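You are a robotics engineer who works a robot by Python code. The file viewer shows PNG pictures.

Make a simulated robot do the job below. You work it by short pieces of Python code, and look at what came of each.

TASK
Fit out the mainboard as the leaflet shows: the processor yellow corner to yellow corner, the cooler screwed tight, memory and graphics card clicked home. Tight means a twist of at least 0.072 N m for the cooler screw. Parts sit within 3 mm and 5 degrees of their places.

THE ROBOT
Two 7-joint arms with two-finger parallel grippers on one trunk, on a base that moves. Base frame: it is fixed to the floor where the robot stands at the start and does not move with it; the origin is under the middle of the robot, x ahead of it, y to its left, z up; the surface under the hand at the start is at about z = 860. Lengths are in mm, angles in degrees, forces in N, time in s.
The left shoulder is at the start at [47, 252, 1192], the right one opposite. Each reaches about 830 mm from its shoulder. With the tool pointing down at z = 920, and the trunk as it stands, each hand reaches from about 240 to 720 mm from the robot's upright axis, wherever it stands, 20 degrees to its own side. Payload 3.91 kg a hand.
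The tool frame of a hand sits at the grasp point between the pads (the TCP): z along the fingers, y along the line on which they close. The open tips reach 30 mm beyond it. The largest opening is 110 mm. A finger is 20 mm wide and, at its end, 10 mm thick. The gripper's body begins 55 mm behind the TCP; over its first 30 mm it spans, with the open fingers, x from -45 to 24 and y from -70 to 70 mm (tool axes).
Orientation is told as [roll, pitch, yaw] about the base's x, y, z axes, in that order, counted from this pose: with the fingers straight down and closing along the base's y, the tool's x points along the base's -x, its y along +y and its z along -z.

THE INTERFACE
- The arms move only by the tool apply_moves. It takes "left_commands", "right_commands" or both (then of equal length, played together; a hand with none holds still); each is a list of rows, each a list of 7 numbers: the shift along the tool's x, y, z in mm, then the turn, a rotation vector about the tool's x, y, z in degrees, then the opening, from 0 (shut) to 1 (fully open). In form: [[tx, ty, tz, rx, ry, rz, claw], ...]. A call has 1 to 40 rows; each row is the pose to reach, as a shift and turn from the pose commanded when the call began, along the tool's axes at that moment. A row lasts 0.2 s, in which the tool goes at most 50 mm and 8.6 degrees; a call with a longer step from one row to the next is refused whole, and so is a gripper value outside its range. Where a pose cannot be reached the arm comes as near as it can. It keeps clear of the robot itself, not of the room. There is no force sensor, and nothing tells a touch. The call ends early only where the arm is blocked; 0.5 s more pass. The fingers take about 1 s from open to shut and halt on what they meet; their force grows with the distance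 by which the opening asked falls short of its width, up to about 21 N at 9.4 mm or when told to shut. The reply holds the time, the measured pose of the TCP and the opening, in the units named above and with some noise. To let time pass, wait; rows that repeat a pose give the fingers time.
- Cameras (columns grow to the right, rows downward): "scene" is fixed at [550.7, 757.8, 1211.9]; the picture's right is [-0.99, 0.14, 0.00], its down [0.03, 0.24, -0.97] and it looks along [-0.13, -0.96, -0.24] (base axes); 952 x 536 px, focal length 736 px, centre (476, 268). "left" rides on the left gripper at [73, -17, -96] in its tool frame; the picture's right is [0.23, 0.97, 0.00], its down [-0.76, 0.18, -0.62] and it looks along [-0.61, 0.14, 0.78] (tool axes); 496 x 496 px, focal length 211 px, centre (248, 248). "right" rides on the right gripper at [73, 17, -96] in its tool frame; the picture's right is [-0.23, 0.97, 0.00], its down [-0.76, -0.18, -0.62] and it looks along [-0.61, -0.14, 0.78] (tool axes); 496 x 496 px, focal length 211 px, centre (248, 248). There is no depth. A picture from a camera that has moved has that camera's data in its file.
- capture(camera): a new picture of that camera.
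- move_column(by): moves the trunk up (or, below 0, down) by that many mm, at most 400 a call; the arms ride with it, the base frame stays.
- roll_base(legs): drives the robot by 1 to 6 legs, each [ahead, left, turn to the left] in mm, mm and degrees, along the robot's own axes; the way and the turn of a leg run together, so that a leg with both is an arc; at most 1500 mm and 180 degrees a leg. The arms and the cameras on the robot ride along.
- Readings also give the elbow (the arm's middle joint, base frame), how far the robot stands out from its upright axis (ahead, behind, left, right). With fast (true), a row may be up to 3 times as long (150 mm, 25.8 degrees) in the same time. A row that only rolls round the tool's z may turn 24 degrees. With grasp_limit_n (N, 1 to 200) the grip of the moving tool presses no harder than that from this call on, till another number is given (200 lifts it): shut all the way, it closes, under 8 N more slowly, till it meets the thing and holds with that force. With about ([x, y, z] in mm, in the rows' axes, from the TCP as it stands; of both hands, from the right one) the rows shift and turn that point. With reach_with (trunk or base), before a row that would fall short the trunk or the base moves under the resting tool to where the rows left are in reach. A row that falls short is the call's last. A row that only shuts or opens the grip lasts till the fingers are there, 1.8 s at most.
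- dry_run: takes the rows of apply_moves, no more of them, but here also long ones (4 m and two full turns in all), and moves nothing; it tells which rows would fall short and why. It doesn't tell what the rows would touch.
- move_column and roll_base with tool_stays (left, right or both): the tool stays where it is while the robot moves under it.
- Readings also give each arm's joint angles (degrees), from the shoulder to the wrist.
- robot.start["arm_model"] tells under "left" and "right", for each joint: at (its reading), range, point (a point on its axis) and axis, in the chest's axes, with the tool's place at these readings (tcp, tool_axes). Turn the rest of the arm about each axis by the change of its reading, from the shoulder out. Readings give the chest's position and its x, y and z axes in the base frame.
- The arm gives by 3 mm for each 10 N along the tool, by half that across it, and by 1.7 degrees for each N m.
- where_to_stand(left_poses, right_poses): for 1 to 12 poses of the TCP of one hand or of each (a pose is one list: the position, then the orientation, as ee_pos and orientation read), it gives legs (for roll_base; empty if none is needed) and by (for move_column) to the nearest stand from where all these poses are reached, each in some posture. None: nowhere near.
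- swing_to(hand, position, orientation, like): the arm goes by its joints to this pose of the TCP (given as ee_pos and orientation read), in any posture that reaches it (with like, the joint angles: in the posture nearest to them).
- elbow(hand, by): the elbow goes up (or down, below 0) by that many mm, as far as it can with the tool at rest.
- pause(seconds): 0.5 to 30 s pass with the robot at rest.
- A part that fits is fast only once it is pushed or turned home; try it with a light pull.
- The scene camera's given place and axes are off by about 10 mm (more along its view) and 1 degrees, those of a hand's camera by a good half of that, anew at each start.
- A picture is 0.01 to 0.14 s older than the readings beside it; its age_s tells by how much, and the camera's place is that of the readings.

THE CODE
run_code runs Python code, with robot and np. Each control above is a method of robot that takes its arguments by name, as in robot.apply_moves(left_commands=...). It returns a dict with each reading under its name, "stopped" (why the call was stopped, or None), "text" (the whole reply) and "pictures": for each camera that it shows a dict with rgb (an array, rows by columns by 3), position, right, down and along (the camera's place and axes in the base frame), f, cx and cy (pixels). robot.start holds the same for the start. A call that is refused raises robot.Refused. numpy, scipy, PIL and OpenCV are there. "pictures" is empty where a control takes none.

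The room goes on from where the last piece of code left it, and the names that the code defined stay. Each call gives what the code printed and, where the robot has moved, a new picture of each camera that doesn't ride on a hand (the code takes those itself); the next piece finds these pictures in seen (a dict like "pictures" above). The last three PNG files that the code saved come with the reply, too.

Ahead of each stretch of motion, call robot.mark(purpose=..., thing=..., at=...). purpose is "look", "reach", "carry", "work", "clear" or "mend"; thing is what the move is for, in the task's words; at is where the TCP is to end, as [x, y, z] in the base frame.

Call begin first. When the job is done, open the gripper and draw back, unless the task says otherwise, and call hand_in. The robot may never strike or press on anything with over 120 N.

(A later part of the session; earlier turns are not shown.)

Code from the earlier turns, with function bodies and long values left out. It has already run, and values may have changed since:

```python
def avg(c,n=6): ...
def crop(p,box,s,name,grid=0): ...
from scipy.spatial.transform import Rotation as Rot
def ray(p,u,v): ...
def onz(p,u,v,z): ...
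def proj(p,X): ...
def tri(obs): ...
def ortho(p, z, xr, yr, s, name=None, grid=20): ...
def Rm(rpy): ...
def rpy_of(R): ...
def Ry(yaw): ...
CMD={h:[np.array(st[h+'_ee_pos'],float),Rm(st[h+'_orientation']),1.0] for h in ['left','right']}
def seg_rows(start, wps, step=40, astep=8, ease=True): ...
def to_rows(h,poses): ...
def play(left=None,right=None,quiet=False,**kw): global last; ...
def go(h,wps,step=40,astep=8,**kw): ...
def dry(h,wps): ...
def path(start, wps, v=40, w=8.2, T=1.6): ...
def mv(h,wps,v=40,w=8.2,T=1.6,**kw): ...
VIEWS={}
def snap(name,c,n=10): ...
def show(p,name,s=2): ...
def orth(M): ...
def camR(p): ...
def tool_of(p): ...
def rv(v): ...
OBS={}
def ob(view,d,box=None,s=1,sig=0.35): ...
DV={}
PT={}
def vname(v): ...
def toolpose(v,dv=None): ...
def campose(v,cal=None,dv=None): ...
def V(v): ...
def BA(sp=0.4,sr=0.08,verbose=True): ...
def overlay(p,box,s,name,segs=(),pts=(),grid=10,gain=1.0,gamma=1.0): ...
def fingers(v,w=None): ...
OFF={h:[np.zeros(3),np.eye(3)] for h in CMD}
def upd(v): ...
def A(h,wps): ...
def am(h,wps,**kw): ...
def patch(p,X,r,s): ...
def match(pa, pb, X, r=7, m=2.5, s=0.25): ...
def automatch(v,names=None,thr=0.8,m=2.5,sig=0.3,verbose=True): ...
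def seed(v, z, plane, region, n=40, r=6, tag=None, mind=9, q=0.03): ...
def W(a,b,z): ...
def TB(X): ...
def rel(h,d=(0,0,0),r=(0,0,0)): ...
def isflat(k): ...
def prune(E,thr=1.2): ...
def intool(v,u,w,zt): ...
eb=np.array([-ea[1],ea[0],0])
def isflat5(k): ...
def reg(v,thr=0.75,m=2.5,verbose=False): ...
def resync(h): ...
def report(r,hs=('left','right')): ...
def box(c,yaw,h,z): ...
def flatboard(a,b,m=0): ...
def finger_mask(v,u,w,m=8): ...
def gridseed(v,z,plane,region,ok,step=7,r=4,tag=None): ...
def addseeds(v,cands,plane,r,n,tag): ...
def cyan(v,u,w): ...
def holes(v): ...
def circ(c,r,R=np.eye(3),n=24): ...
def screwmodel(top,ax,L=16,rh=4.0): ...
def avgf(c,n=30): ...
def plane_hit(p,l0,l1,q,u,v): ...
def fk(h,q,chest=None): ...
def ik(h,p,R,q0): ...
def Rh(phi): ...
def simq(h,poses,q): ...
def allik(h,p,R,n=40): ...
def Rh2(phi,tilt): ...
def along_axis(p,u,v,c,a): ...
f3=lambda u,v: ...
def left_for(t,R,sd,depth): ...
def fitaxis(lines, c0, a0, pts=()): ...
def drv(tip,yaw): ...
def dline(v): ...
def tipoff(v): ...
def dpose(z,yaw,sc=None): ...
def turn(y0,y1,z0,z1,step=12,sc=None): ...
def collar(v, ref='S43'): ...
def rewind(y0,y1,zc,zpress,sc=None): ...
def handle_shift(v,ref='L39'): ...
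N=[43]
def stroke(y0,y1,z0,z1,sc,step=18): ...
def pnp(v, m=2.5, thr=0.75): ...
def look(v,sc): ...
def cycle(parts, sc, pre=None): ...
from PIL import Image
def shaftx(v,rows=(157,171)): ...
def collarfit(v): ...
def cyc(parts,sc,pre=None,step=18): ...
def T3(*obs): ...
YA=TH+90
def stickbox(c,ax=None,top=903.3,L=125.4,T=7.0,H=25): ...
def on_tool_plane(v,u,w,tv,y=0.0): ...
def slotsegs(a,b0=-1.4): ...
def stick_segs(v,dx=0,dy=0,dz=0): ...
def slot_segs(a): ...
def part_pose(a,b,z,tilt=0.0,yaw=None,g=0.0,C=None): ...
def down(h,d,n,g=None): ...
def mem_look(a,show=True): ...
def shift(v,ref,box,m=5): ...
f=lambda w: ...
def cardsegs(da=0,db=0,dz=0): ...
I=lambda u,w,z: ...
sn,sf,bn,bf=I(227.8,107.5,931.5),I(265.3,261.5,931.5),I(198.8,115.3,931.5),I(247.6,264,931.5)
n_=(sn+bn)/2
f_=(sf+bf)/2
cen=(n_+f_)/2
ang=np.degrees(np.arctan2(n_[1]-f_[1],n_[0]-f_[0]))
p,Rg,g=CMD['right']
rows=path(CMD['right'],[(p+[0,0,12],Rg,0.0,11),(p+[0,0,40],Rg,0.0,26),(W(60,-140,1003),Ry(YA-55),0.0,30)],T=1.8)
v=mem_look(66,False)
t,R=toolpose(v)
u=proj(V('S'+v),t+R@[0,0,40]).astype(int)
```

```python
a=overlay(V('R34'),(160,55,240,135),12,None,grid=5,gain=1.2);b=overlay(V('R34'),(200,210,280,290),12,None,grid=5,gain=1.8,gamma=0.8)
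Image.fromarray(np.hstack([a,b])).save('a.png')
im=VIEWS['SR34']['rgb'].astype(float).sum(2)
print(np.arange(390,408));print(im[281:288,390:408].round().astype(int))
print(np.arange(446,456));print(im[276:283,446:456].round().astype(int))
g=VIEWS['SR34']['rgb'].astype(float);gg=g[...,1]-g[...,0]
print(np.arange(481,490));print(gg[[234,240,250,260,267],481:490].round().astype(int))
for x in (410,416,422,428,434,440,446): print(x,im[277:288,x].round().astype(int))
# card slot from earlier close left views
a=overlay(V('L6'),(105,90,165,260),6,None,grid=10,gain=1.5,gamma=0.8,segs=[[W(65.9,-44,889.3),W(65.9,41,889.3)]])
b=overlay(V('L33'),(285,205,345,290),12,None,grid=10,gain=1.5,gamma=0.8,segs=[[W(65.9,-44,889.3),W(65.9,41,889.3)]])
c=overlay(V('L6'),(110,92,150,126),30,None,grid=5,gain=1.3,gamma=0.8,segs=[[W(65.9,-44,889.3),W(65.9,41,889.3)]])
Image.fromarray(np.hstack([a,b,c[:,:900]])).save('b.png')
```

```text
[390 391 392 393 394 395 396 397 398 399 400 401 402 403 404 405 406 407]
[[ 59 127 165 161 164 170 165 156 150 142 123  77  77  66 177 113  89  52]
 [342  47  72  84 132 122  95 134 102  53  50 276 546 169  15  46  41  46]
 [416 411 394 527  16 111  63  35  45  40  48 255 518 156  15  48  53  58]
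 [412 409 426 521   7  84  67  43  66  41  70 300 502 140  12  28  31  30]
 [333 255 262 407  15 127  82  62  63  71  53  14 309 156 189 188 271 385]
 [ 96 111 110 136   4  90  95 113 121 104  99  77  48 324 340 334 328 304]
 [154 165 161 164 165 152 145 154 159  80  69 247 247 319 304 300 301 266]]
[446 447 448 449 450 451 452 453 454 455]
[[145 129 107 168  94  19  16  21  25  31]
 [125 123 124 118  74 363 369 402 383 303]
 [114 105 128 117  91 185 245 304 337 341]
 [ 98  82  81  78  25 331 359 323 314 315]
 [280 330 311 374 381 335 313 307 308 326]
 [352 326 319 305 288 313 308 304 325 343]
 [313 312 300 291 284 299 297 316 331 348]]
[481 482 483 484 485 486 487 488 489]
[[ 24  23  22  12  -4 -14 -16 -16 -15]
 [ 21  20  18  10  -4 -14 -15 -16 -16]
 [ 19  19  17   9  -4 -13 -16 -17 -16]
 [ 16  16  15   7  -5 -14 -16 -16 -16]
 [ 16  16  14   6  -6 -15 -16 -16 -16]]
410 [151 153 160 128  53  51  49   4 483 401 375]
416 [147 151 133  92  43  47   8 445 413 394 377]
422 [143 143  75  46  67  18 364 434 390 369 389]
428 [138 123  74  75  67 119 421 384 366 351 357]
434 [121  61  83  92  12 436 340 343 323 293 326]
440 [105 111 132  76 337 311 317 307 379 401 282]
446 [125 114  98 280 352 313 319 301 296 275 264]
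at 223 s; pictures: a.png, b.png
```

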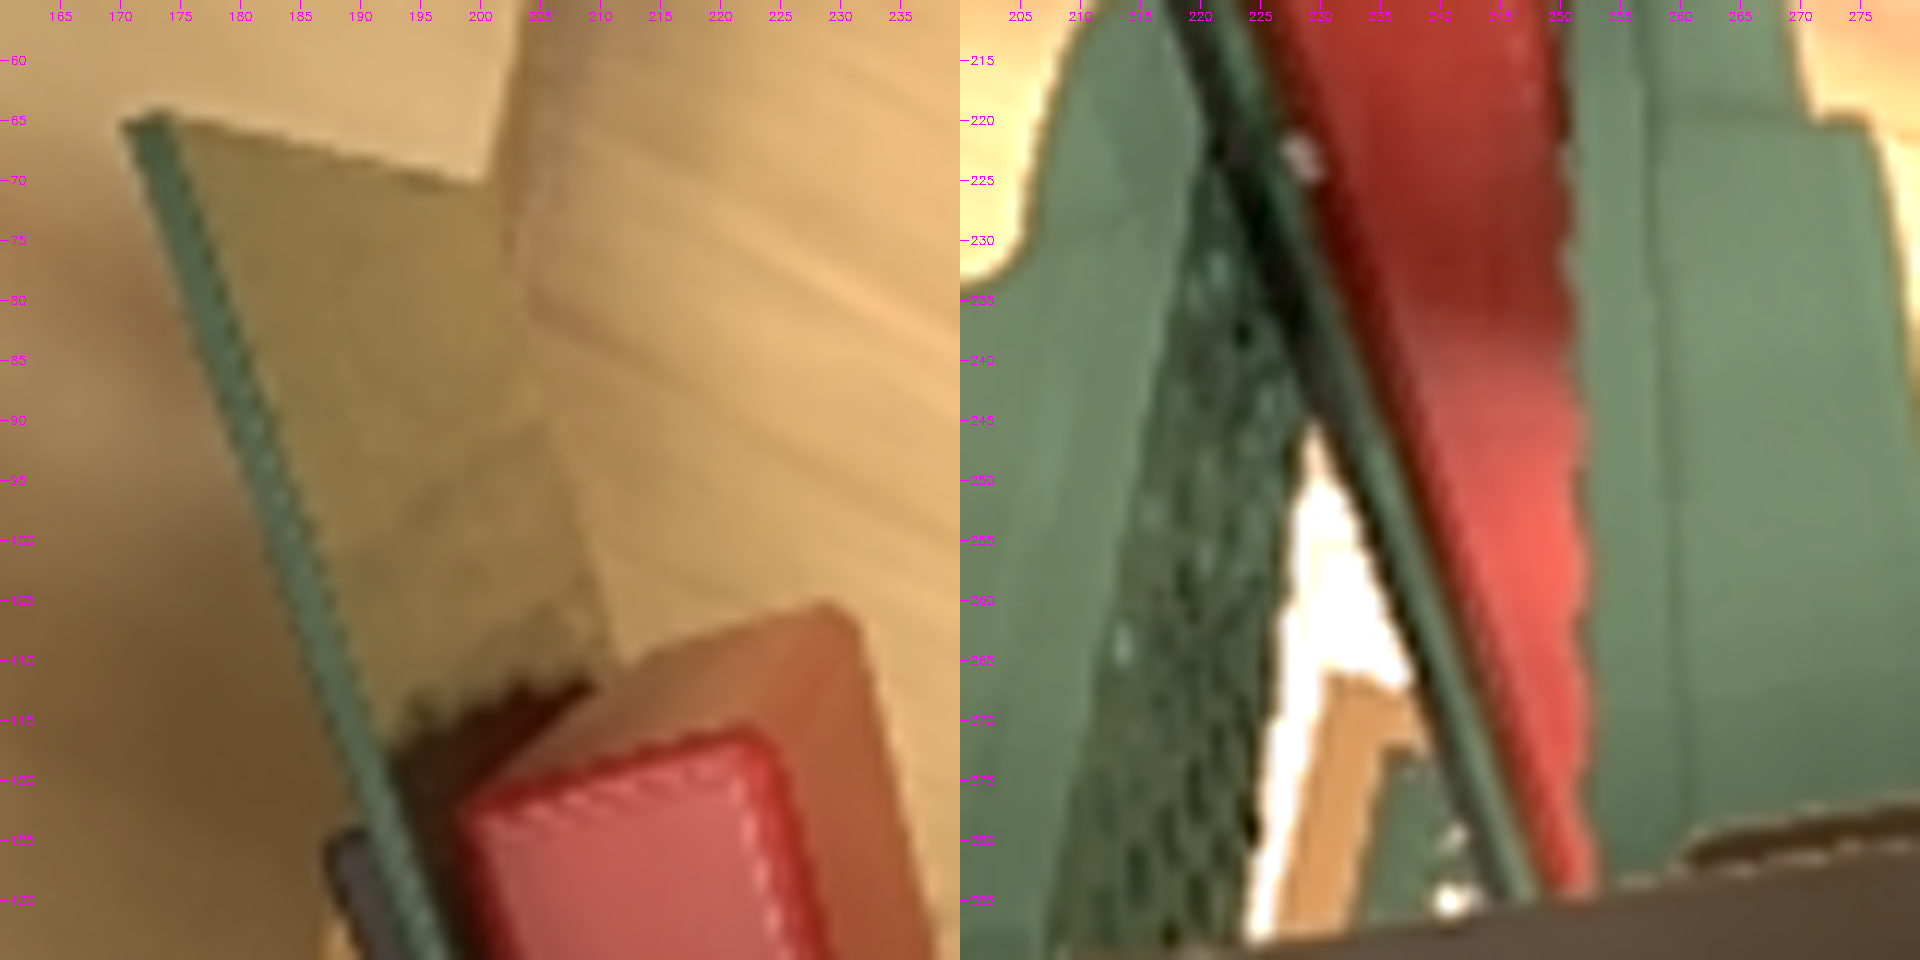

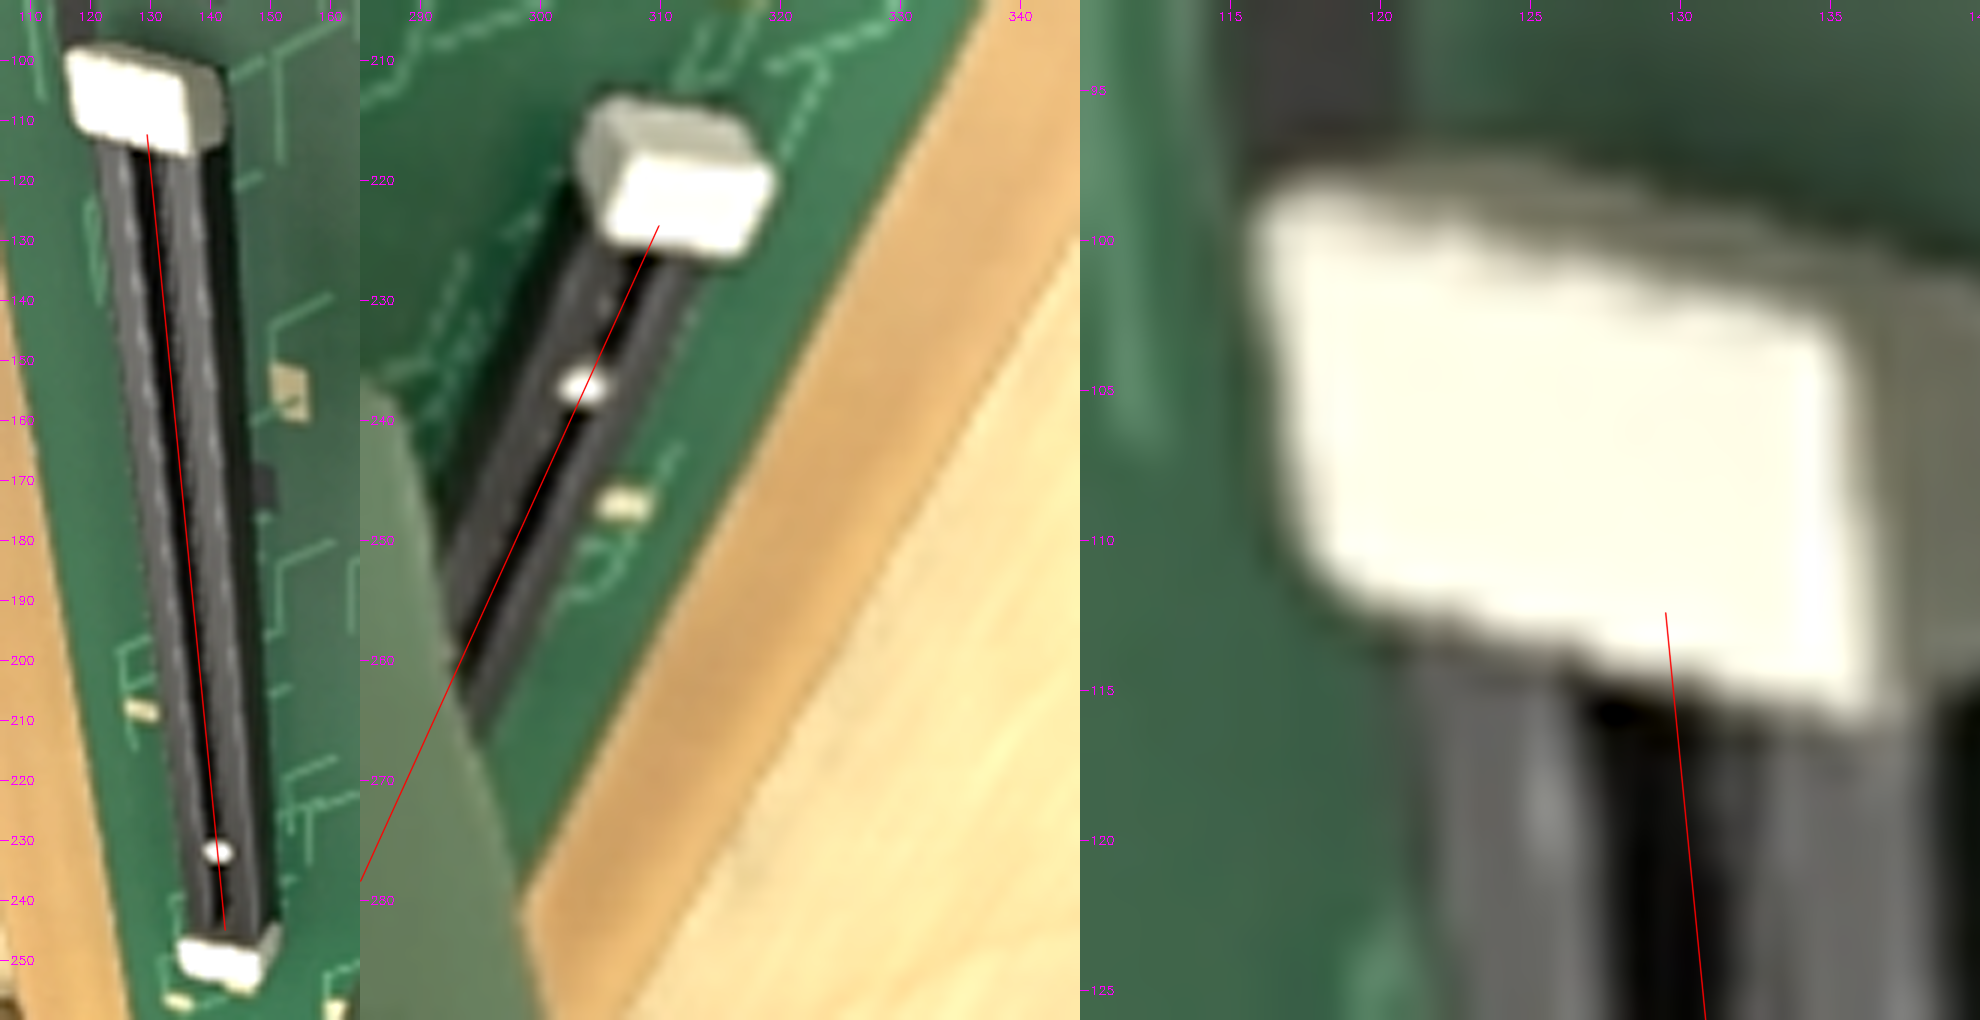

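```python
S=lambda u,w,y:on_tool_plane('SR34',u,w,'R34',y)
yp=-5.6
for nm,u,w,y in [('pcb top near',485.3,230.0,yp+.8),('pcb bot near',485.1,269.8,yp+.8),('pcb top far',381.5,239.8,yp+.8),('pcb bot far',384,281.3,yp+.8),('tab near',451.0,280.0,yp+.8),('tab far',394.0,286.5,yp-.8),('notch',402.35,285.5,yp),('tb',410.5,285.0,yp+.8),('tb',416.5,284.0,yp+.8),('tb',422.5,283.1,yp+.8),('tb',428.5,282.8,yp+.8),('tb',434.5,282.0,yp+.8),('tb',440.5,281.1,yp+.8),('tb',446.5,280.3,yp+.8),('fan',433.4,259.7,8.8),('ftip',435.5,256.3,18.8),('fl',427,245,18.8),('fr',442.7,245,18.8)]:
    print(nm,S(u,w,y))
for zt in (5.0,):
  for u in [(169.9,65.1),(173.8,63.9),(195.3,130),(238.0,255),(246.6,283)]: print(u,intool('R34',*u,zt))
for u in [(200.3,70.4),(211.5,110)]: print(u,intool('R34',*u,62.5))
for u in [(115.8,98),(135.4,102.6),(136.6,116.2),(117.6,111.8)]: print('blk -b',TB(onz(V('L6'),*u,892.1)))
for u in [(307.6,217.4),(319.8,219.2),(317,226.6),(305,225.0)]: print('blk +b',TB(onz(V('L33'),*u,892.1)))
print('key',TB(onz(V('L33'),303.5,237.2,889.3)),TB(onz(V('L6'),141.2,232,889.3)))
```

```text
pcb top near [84.46 -4.8   5.57]
pcb bot near [83.25 -4.8  64.35]
pcb top far [-68.35  -4.8    5.11]
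pcb bot far [-67.77  -4.8   63.65]
tab near [30.28 -4.8  73.43]
tab far [-53.51  -6.4   73.25]
notch [-41.68  -5.6   73.04]
tb [-30.09  -4.8   73.52]
tb [-21.29  -4.8   73.13]
tb [-12.44  -4.8   72.89]
tb [-3.57 -4.8  73.51]
tb [ 5.39 -4.8  73.41]
tb [14.4  -4.8  73.16]
tb [23.46 -4.8  73.06]
fan [ 0.32  8.8  37.33]
ftip [ 0.19 18.8  30.31]
fl [-11.46  18.8   13.28]
fr [11.11 18.8  15.53]
(169.9, 65.1) [83.04 -5.61  5.  ]
(173.8, 63.9) [83.03 -4.03  5.  ]
(195.3, 130) [60.55 -4.41  5.  ]
(238.0, 255) [-13.35  -4.36   5.  ]
(246.6, 283) [-40.6   -5.03   5.  ]
(200.3, 70.4) [83.03 -4.32 62.5 ]
(211.5, 110) [62.88 -4.35 62.5 ]
blk -b [ 70.24 -49.1  892.1 ]
blk -b [ 61.51 -49.33 892.1 ]
blk -b [ 61.47 -43.73 892.1 ]
blk -b [ 70.23 -43.54 892.1 ]
blk +b [ 60.83  47.25 892.1 ]
blk +b [ 69.93  47.41 892.1 ]
blk +b [ 70.48  41.22 892.1 ]
blk +b [ 61.34  40.98 892.1 ]
key [ 65.66  28.7  889.3 ] [ 65.94  29.08 889.3 ]
at 223 s; pictures: none, as the robot has not moved
```

```python
GC=np.array([-11.8,-5.2,72.95]);ga,gb=65.85,-1.45
OFF['right']=[np.array([-0.3,0.8,-0.4]),np.eye(3)]
tgt=part_pose(ga,gb+0.8,898.0,C=GC)
rows=path(CMD['right'],[(tgt[0]+[0,0,22]-8*np.r_[eb[:2],0],tgt[1],0.0,30),(tgt[0]+[0,0,8],tgt[1],0.0,14),(tgt[0],tgt[1],0.0,7)],T=1.8)
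r=play(right=rows)
def card_look(show=True):
    v=mem_look(66,False);t,R=toolpose(v)
    print('   tab near',TB(t+R@(GC+[42,0,0])),'far',TB(t+R@(GC+[-42,0,0])),'in hand',shift(v,'R34',(166,60,190,80)),shift(v,'R34',(196,112,228,135)))
    if show:
        P=lambda x,y,z:t+R@np.array([x,y,z])
        sg=[[P(83.03,-4.1,5),P(83.03,-4.5,63.7),P(62.9,-4.5,63.7)],[P(30.2,-5.2,64),P(30.2,-5.2,72.95),P(-53.8,-5.2,72.95),P(-53.8,-5.2,64)],([W(ga,-43.8,889.3),W(ga,41,889.3)],(0,255,255))]
        x=overlay(V(v),(130,30,330,300),4,None,segs=sg,grid=20,gain=1.3,gamma=0.8)
        y=overlay(V('S'+v),(355,262,445,370),10,None,segs=sg,grid=10,gain=1.4,gamma=0.8)
        Image.fromarray(np.hstack([x,y])).save('a.png')
    return v
v=card_look();upd(v)
```

```text
right meas [523.4, -143.6, 969.9] [-0.3, 0.1, 68.6] w 17.6 | meas-cmd [-0.02 -0.22 -1.45] | q [102.5, 11.1, -83.8, 82.3, 81.0, -93.5, -13.0]
t 225.5 stopped: None
  ! right joints allow a turn about the tool's z of: [190.0, -160.0]
R35 (10, 0.12222356146666868) TCP [ 60.7  -12.6  969.78] true-cmd [-0.31  0.64 -1.57] rpy [-0.4   0.14 68.56] w 17.6
   tab near [ 66.36 -42.98 896.94] far [ 66.5   41.02 896.74] in hand [ 4.38 -2.48  0.39] [0.38 0.47 0.82]
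R35 true [ 523.12 -142.74  969.78] [-0.4   0.14 68.56] off [-0.31  0.64 -1.57] [-0.27 -0.32 -0.09]
at 226 s; pictures: scene, a.png
```

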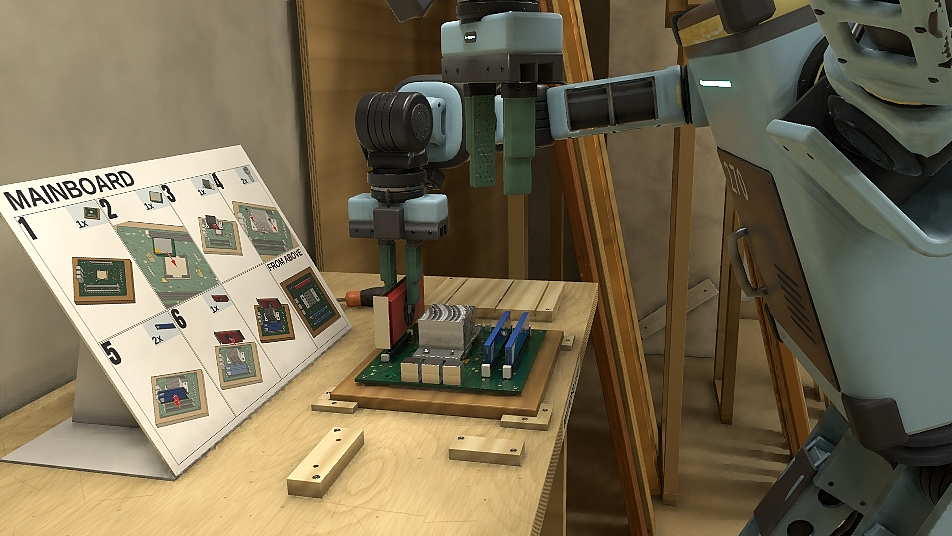

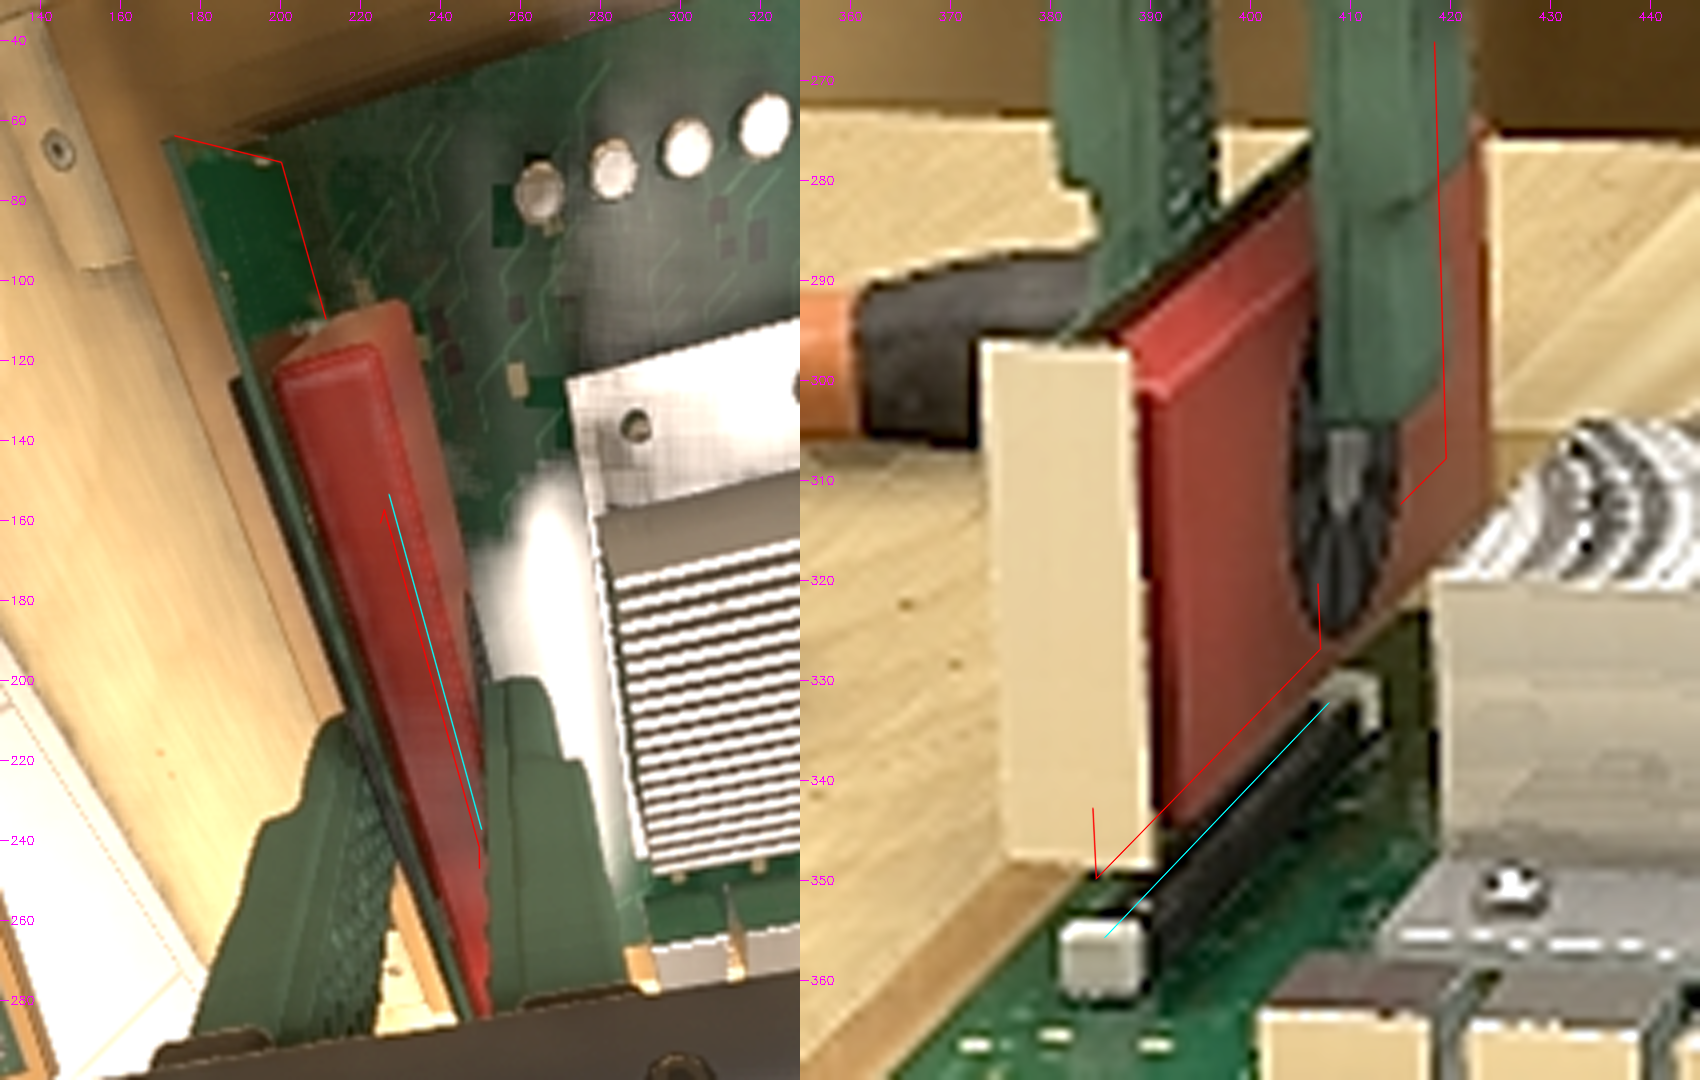

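```python
t,R=toolpose('R35');P=lambda x,y,z:t+R@np.array([x,y,z])
print(DV['R35'])
pp=[X for k,X in PT.items() if len(OBS.get(k,{}))>=3 and abs(TB(X)[0])<120 and abs(TB(X)[1])<140]
overlay(V('R35'),(220,0,496,250),6,'a.png',pts=pp,grid=20,gain=1.3,gamma=0.8)
t4,R4=toolpose('R34');P4=lambda x,y,z:t4+R4@np.array([x,y,z])
br=lambda P:[[P(-70,-9.2,1),P(-70,8.8,1),P(-70,8.8,63.7),P(-70,-9.2,63.7),P(-70,-9.2,1)]]
blk=[([W(ga+da,47.1,z) for da,z in [(-4.5,892.1),(4.5,892.1),(4.5,883.3),(-4.5,883.3),(-4.5,892.1)]],(0,255,255))]
a=overlay(V('SR35'),(365,290,405,368),14,None,segs=br(P)+blk,grid=5)
t3,R3=toolpose('R33');P3=lambda x,y,z:t3+R3@np.array([x,y,z])
b=overlay(V('SR34'),(365,222,405,300),14,None,segs=br(P4),grid=5)
Image.fromarray(np.hstack([a,b])).save('b.png')
```

```text
[-0.03  1.65  0.26  0.02  0.01 -0.03]
at 226 s; pictures: a.png, b.png
```

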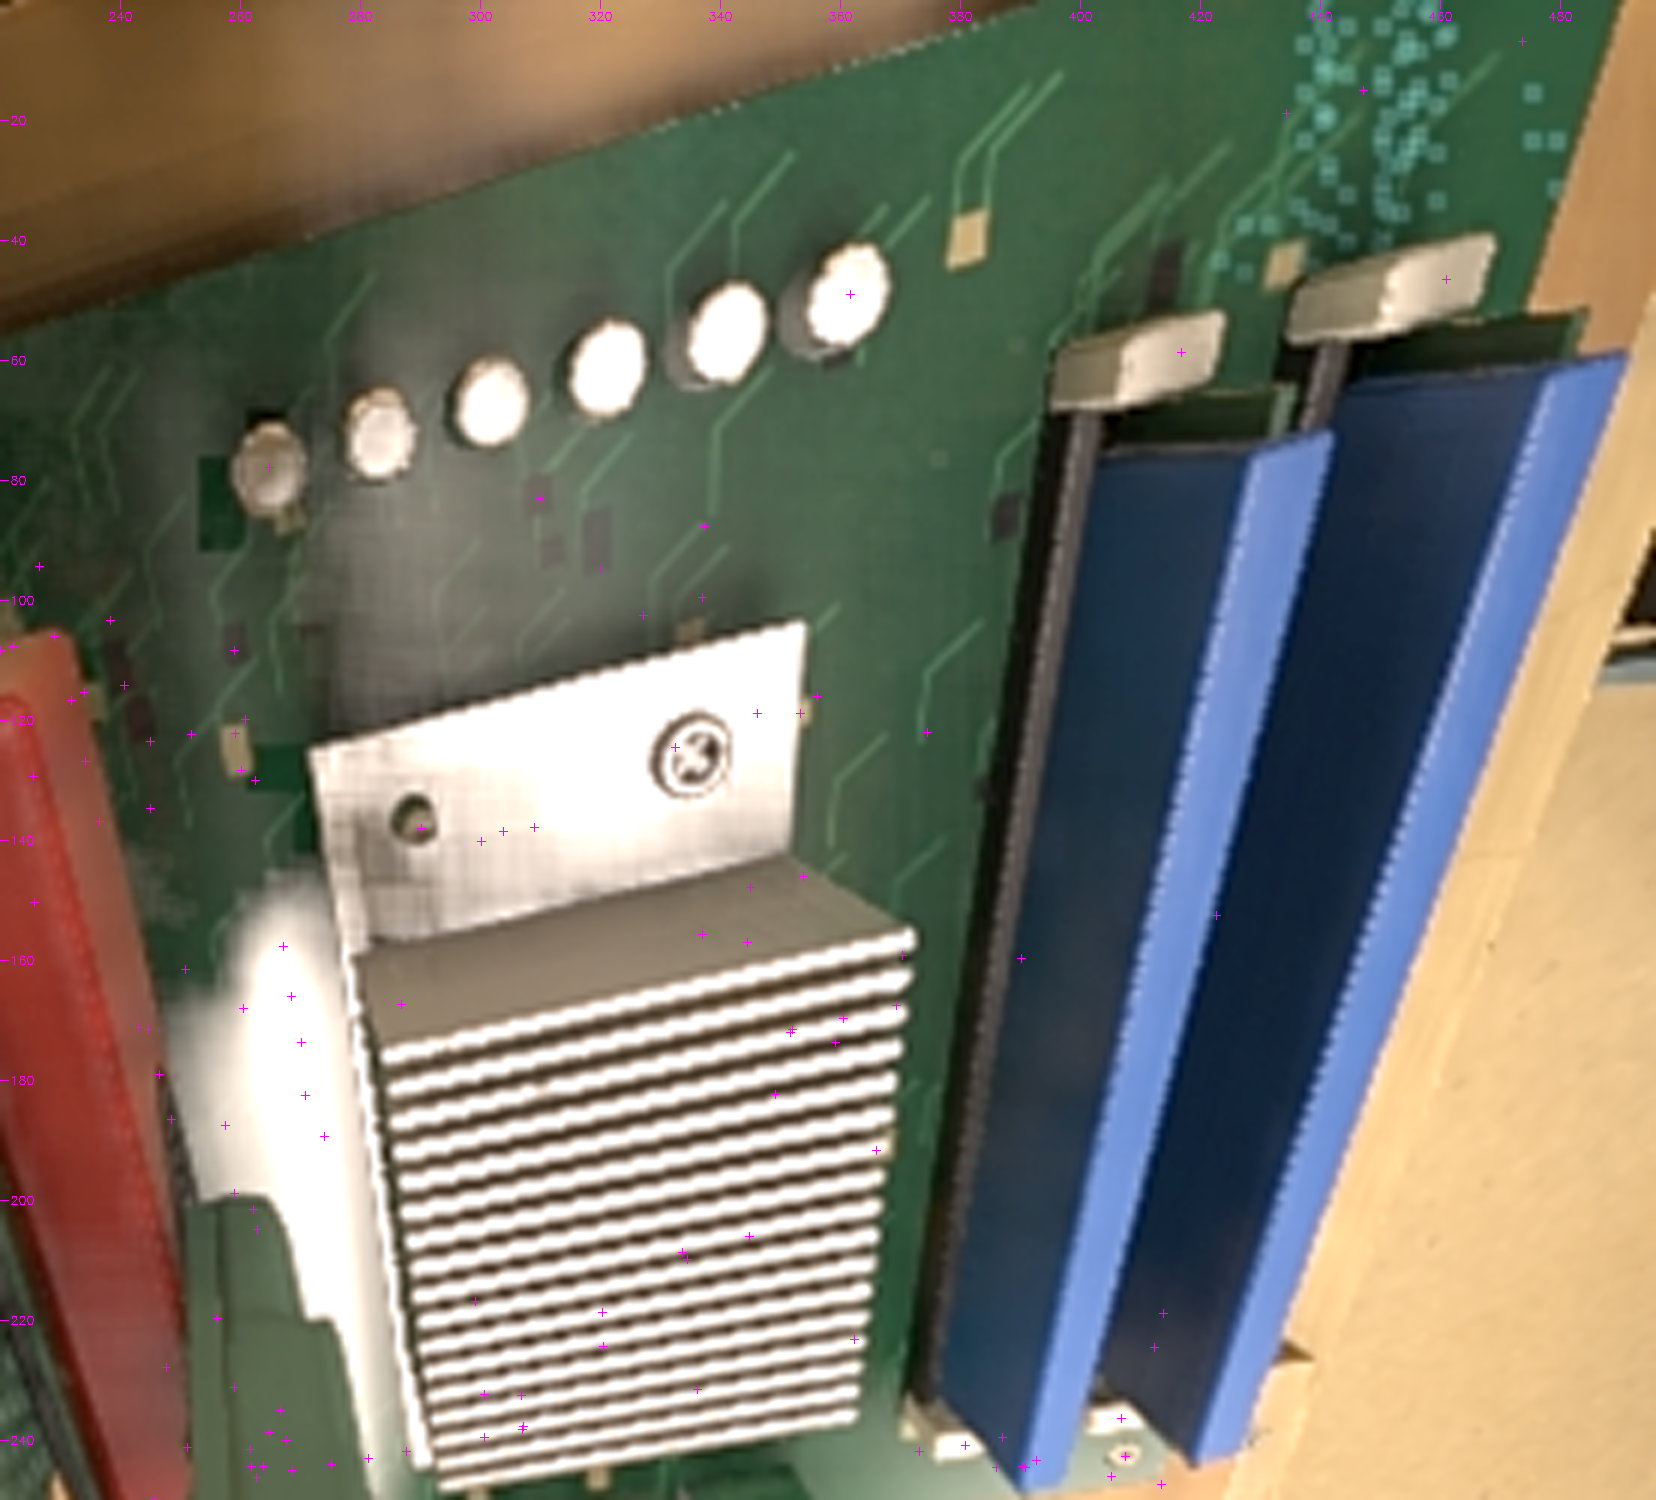

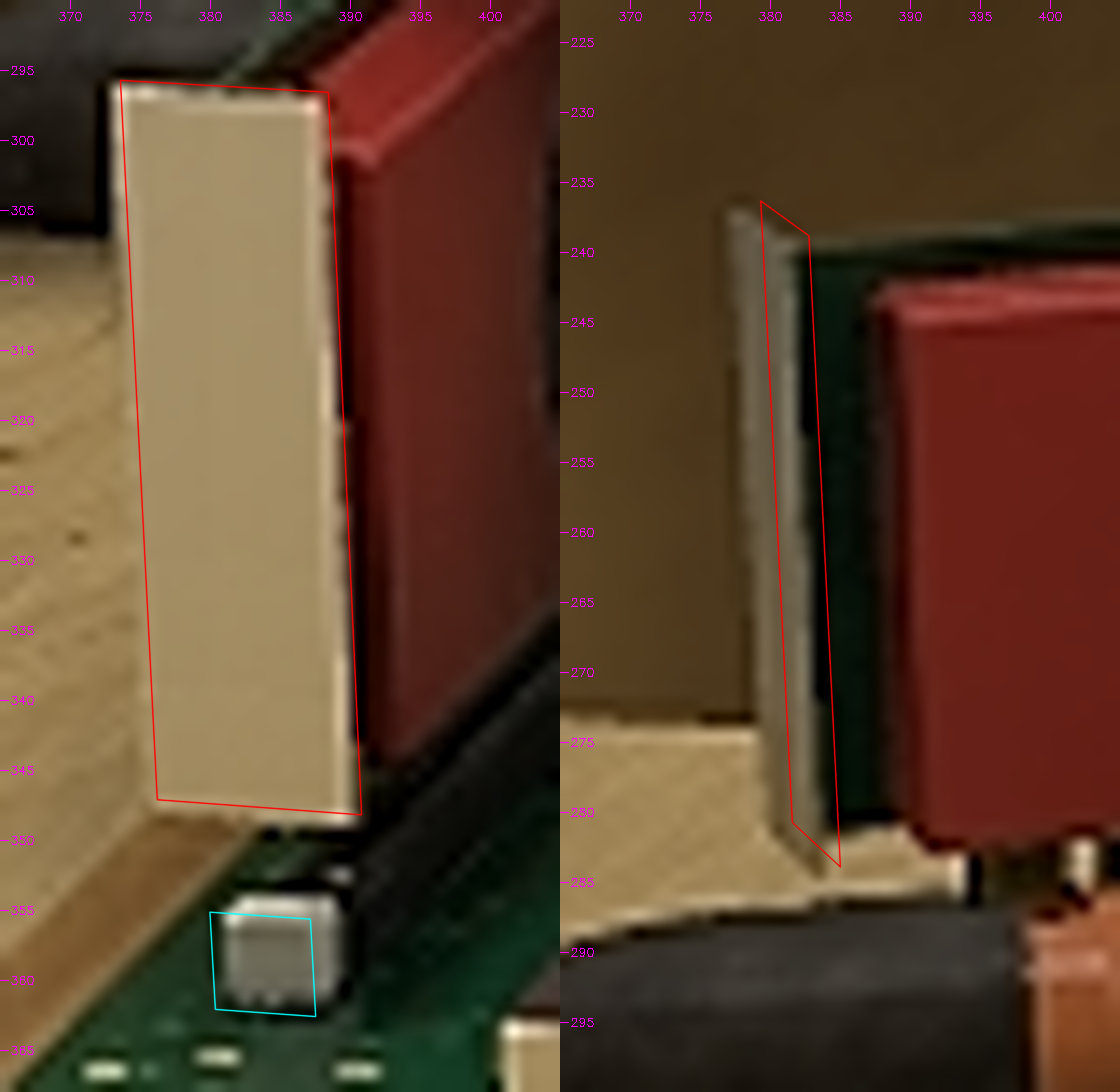

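```python
overlay(V('R16'),(345,15,420,90),14,'a.png',grid=5,gain=1.3)
for nm,u,z in [('br-a',(359.3,41.2),940.3),('br+a',(409.8,25.8),940.3),('pcb',(391.6,37),936),('pcb',(386.5,70),936),('pcb',(374.5,170),936),('back',(392,64.5),931.5),('face',(349.3,80),931)]:
    print(nm,TB(onz(V('R16'),*u,z)))
im=VIEWS['SR35']['rgb'].astype(float).sum(2)
def edge(row,x0,x1,rising):
    s=im[row,x0:x1];lo,hi=(s[:2].mean(),s[-2:].mean());th=(lo+hi)/2
    i=np.argmax((s>th) if hi>lo else (s<th));return x0+i-1+(th-s[i-1])/(s[i]-s[i-1])+.5
print([round(edge(r,369,378,1),2) for r in range(298,307)]);print([round(edge(r,385,392,0),2) for r in range(305,347,2)])
print(im[354:362,378:392].round().astype(int))
```

```text
br-a [  50.05 -209.38  940.3 ]
br+a [  68.19 -209.28  940.3 ]
pcb [  64.21 -210.93  936.  ]
pcb [  63.95 -221.24  936.  ]
pcb [  64.74 -264.95  936.  ]
back [  68.22 -220.18  931.5 ]
face [  50.42 -221.57  931.  ]
[np.float64(372.95), np.float64(372.95), np.float64(373.03), np.float64(373.01), np.float64(373.0), np.float64(372.99), np.float64(373.12), np.float64(373.08), np.float64(373.07)]
[np.float64(388.26), np.float64(388.51), np.float64(388.52), np.float64(388.74), np.float64(388.9), np.float64(389.03), np.float64(389.05), np.float64(389.06), np.float64(389.31), np.float64(389.33), np.float64(389.27), np.float64(389.75), np.float64(389.79), np.float64(389.78), np.float64(389.93), np.float64(389.99), np.float64(390.1), np.float64(390.1), np.float64(390.1), np.float64(390.28), np.float64(390.2)]
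[[196  74  59 168 594 564 572 581 504 410 447   2  58  39]
 [ 74 101  55 619 506 435 447 448 466 399 427 133  17  38]
 [108 115  52 317 259 265 273 277 286 345 315 111   5  35]
 [114 102  70 333 297 291 291 289 285 333 327 113   6  38]
 [107 106  60 336 311 304 307 304 304 327 328 113   5  33]
 [110 110  66 297 305 296 296 295 294 306 346 130  10  56]
 [106 109 128 246 293 293 283 290 280 325 322   0  57  41]
 [143  98 101  75 240 138 290 142 153 179 118  34  84  36]]
at 226 s; pictures: a.png
```

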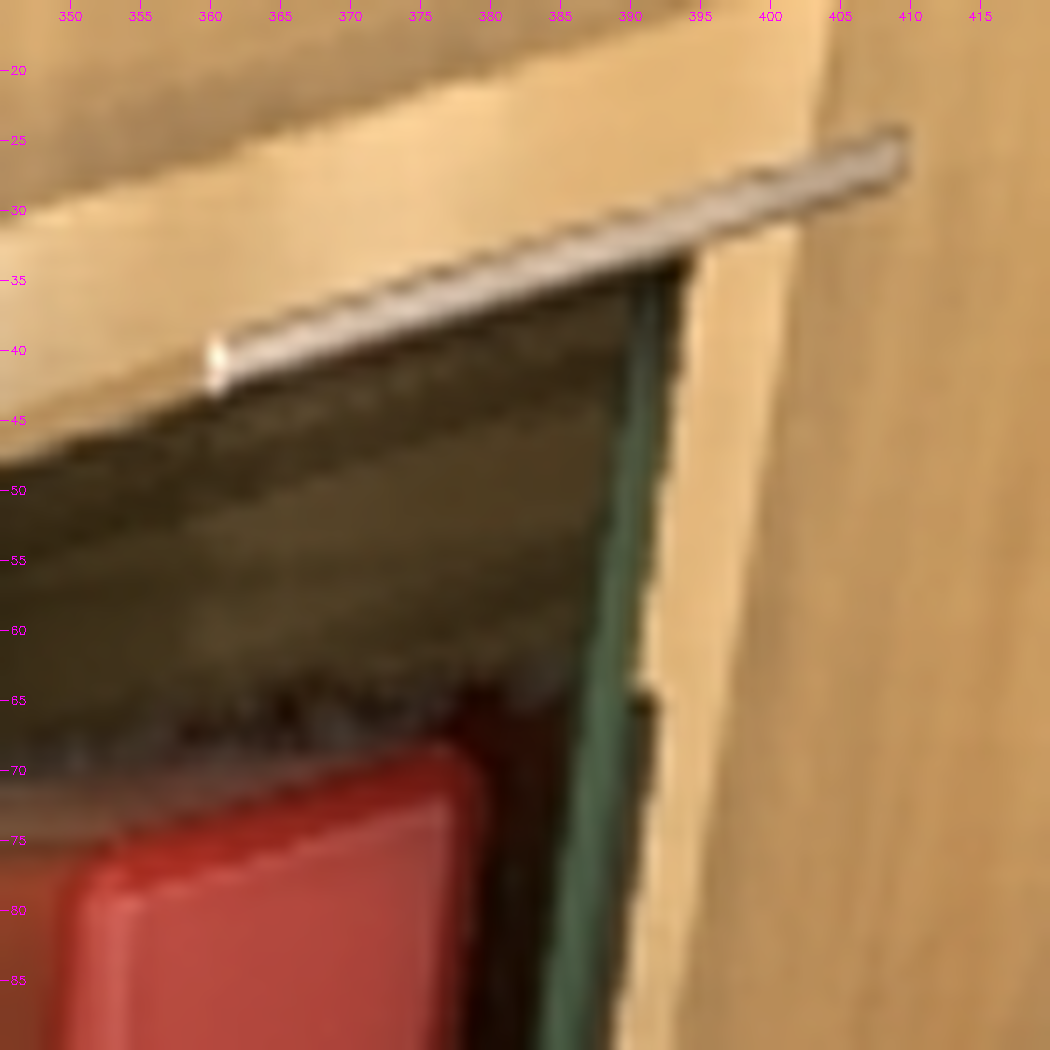

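```python
p=V('SR35')
print('block',proj(p,W(ga+4,47.1,888)),proj(p,W(ga-4,41.1,888)),'seen 381.0 389.3')
for z in (8,12,30,45,60): print(z,proj(p,P(-72.8,-9,z)),proj(p,P(-71.8,9,z)))
```

```text
block [380.57 358.42] [388.67 357.04] seen 381.0 389.3
8 [373.19 302.3 ] [388.35 302.93]
12 [373.36 305.63] [388.51 306.27]
30 [374.13 320.52] [389.2  321.21]
45 [374.76 332.81] [389.76 333.54]
60 [375.39 344.99] [390.33 345.77]
at 226 s; pictures: none, as the robot has not moved
```

```python
GC=np.array([-11.8,-5.3,72.95])
OFF['right']=[np.array([-0.25,0.8,0.8]),Rot.from_rotvec(0.6*Rot.from_matrix(OFF['right'][1]).as_rotvec()).as_matrix()]
pp_=lambda b,z,tl:part_pose(ga,gb+b,z,tl,C=GC)
rows=[pp_(1.2,896.0,1.2),pp_(1.3,894.3,2.5),pp_(1.3,892.6,3.2),pp_(1.0,891.7,3.2),pp_(-0.9,891.4,3.2),pp_(-1.0,890.0,2.0),pp_(-0.8,888.6,0.8),pp_(-0.4,887.2,0)]
r=play(right=rows)
v=card_look()
```

```text
right meas [522.6, -144.1, 959.6] [0.0, -0.2, 68.7] w 17.6 | meas-cmd [-0.24  0.37  0.25] | q [101.3, 11.5, -84.0, 82.4, 80.3, -92.6, -13.5]
t 227.6 stopped: None
  ! right joints allow a turn about the tool's z of: [190.0, -150.0]
R36 (9, 0.10439617458001749) TCP [ 60.49 -13.76 958.77] true-cmd [-0.35  0.72 -0.58] rpy [ 0.01 -0.18 68.84] w 17.6
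   tab near [ 65.87 -43.72 885.72] far [ 65.6   40.28 885.99] in hand [ 2.68 -1.38  0.38] [0.83 2.28 0.75]
at 228 s; pictures: scene, a.png
```

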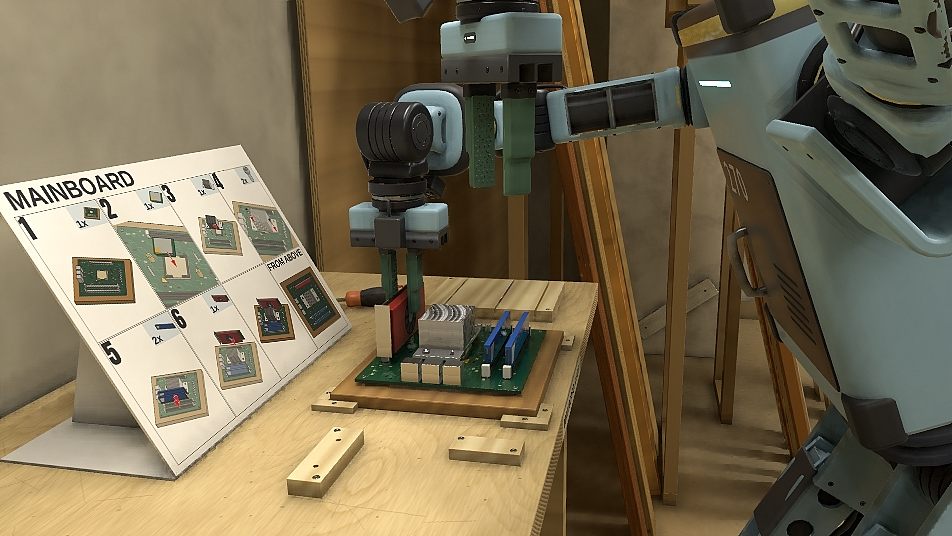

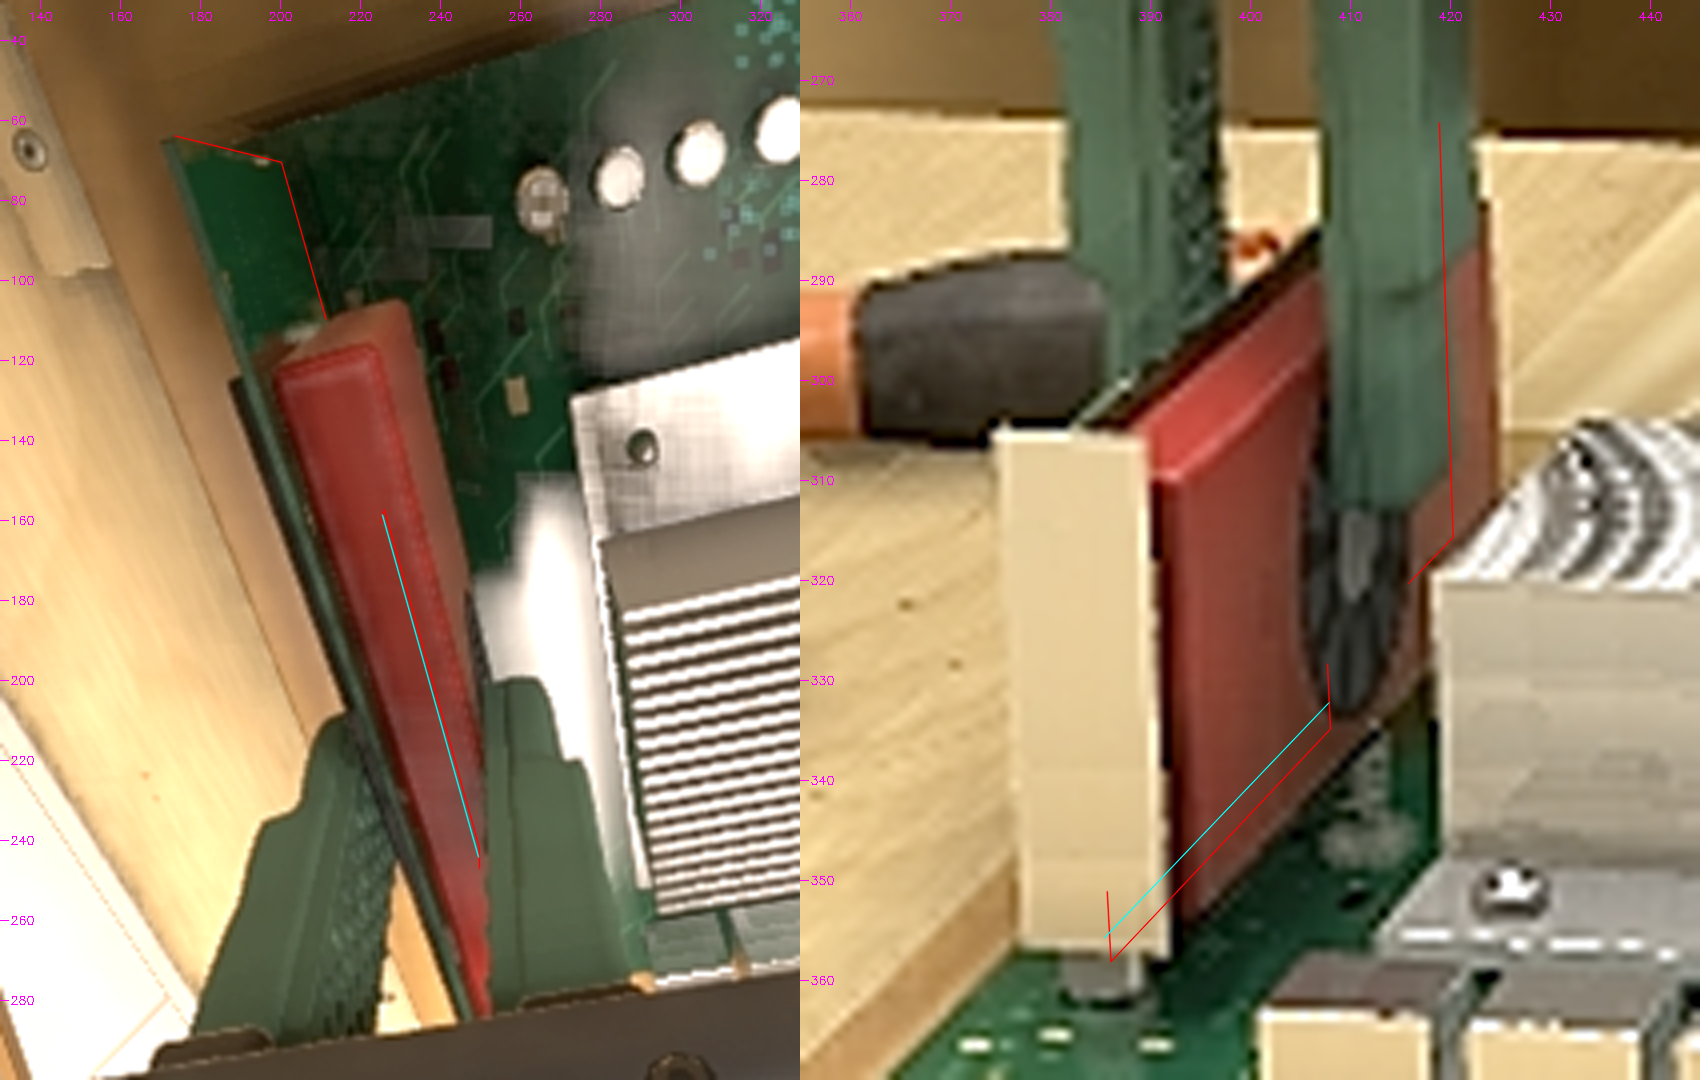

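```python
print('in hand vs R35',shift('R36','R35',(196,112,228,135)))
p,R,g=CMD['right'];p1=p+np.r_[(0.2*eb)[:2],0]
robot.mark(purpose='work',thing='graphics card, pushed home',at=(p1-[0,0,2]).tolist())
r=play(right=[(p1-[0,0,d_],R,0.0) for d_ in (2.2,4.4,6.6,8.6)])
v=card_look()
print('scene',shift('S'+v,'SR36',(372,299,400,316)),'hand',shift(v,'R36',(196,112,228,135)))
```

```text
in hand vs R35 [-0.47  0.47  0.95]
right meas [524.1, -144.4, 959.1] [0.1, 0.1, 68.7] w 17.6 | meas-cmd [ 1.19 -0.12  8.35] | q [101.1, 11.1, -84.0, 81.8, 80.1, -92.7, -13.7]
t 228.6 stopped: None
  ! right joints allow a turn about the tool's z of: [190.0, -150.0]
R37 (8, 0.07997034941297443) TCP [ 60.77 -13.27 957.81] true-cmd [0.02 0.89 7.06] rpy [-0.09 -0.13 68.79] w 17.6
   tab near [ 66.26 -43.29 884.8 ] far [ 66.06  40.71 884.99] in hand [5.32 3.28 0.32] [0.58 2.38 0.77]
scene [-0.47  0.78  1.  ] hand [-0.28  0.17  1.  ]
at 229 s; pictures: scene, a.png
```

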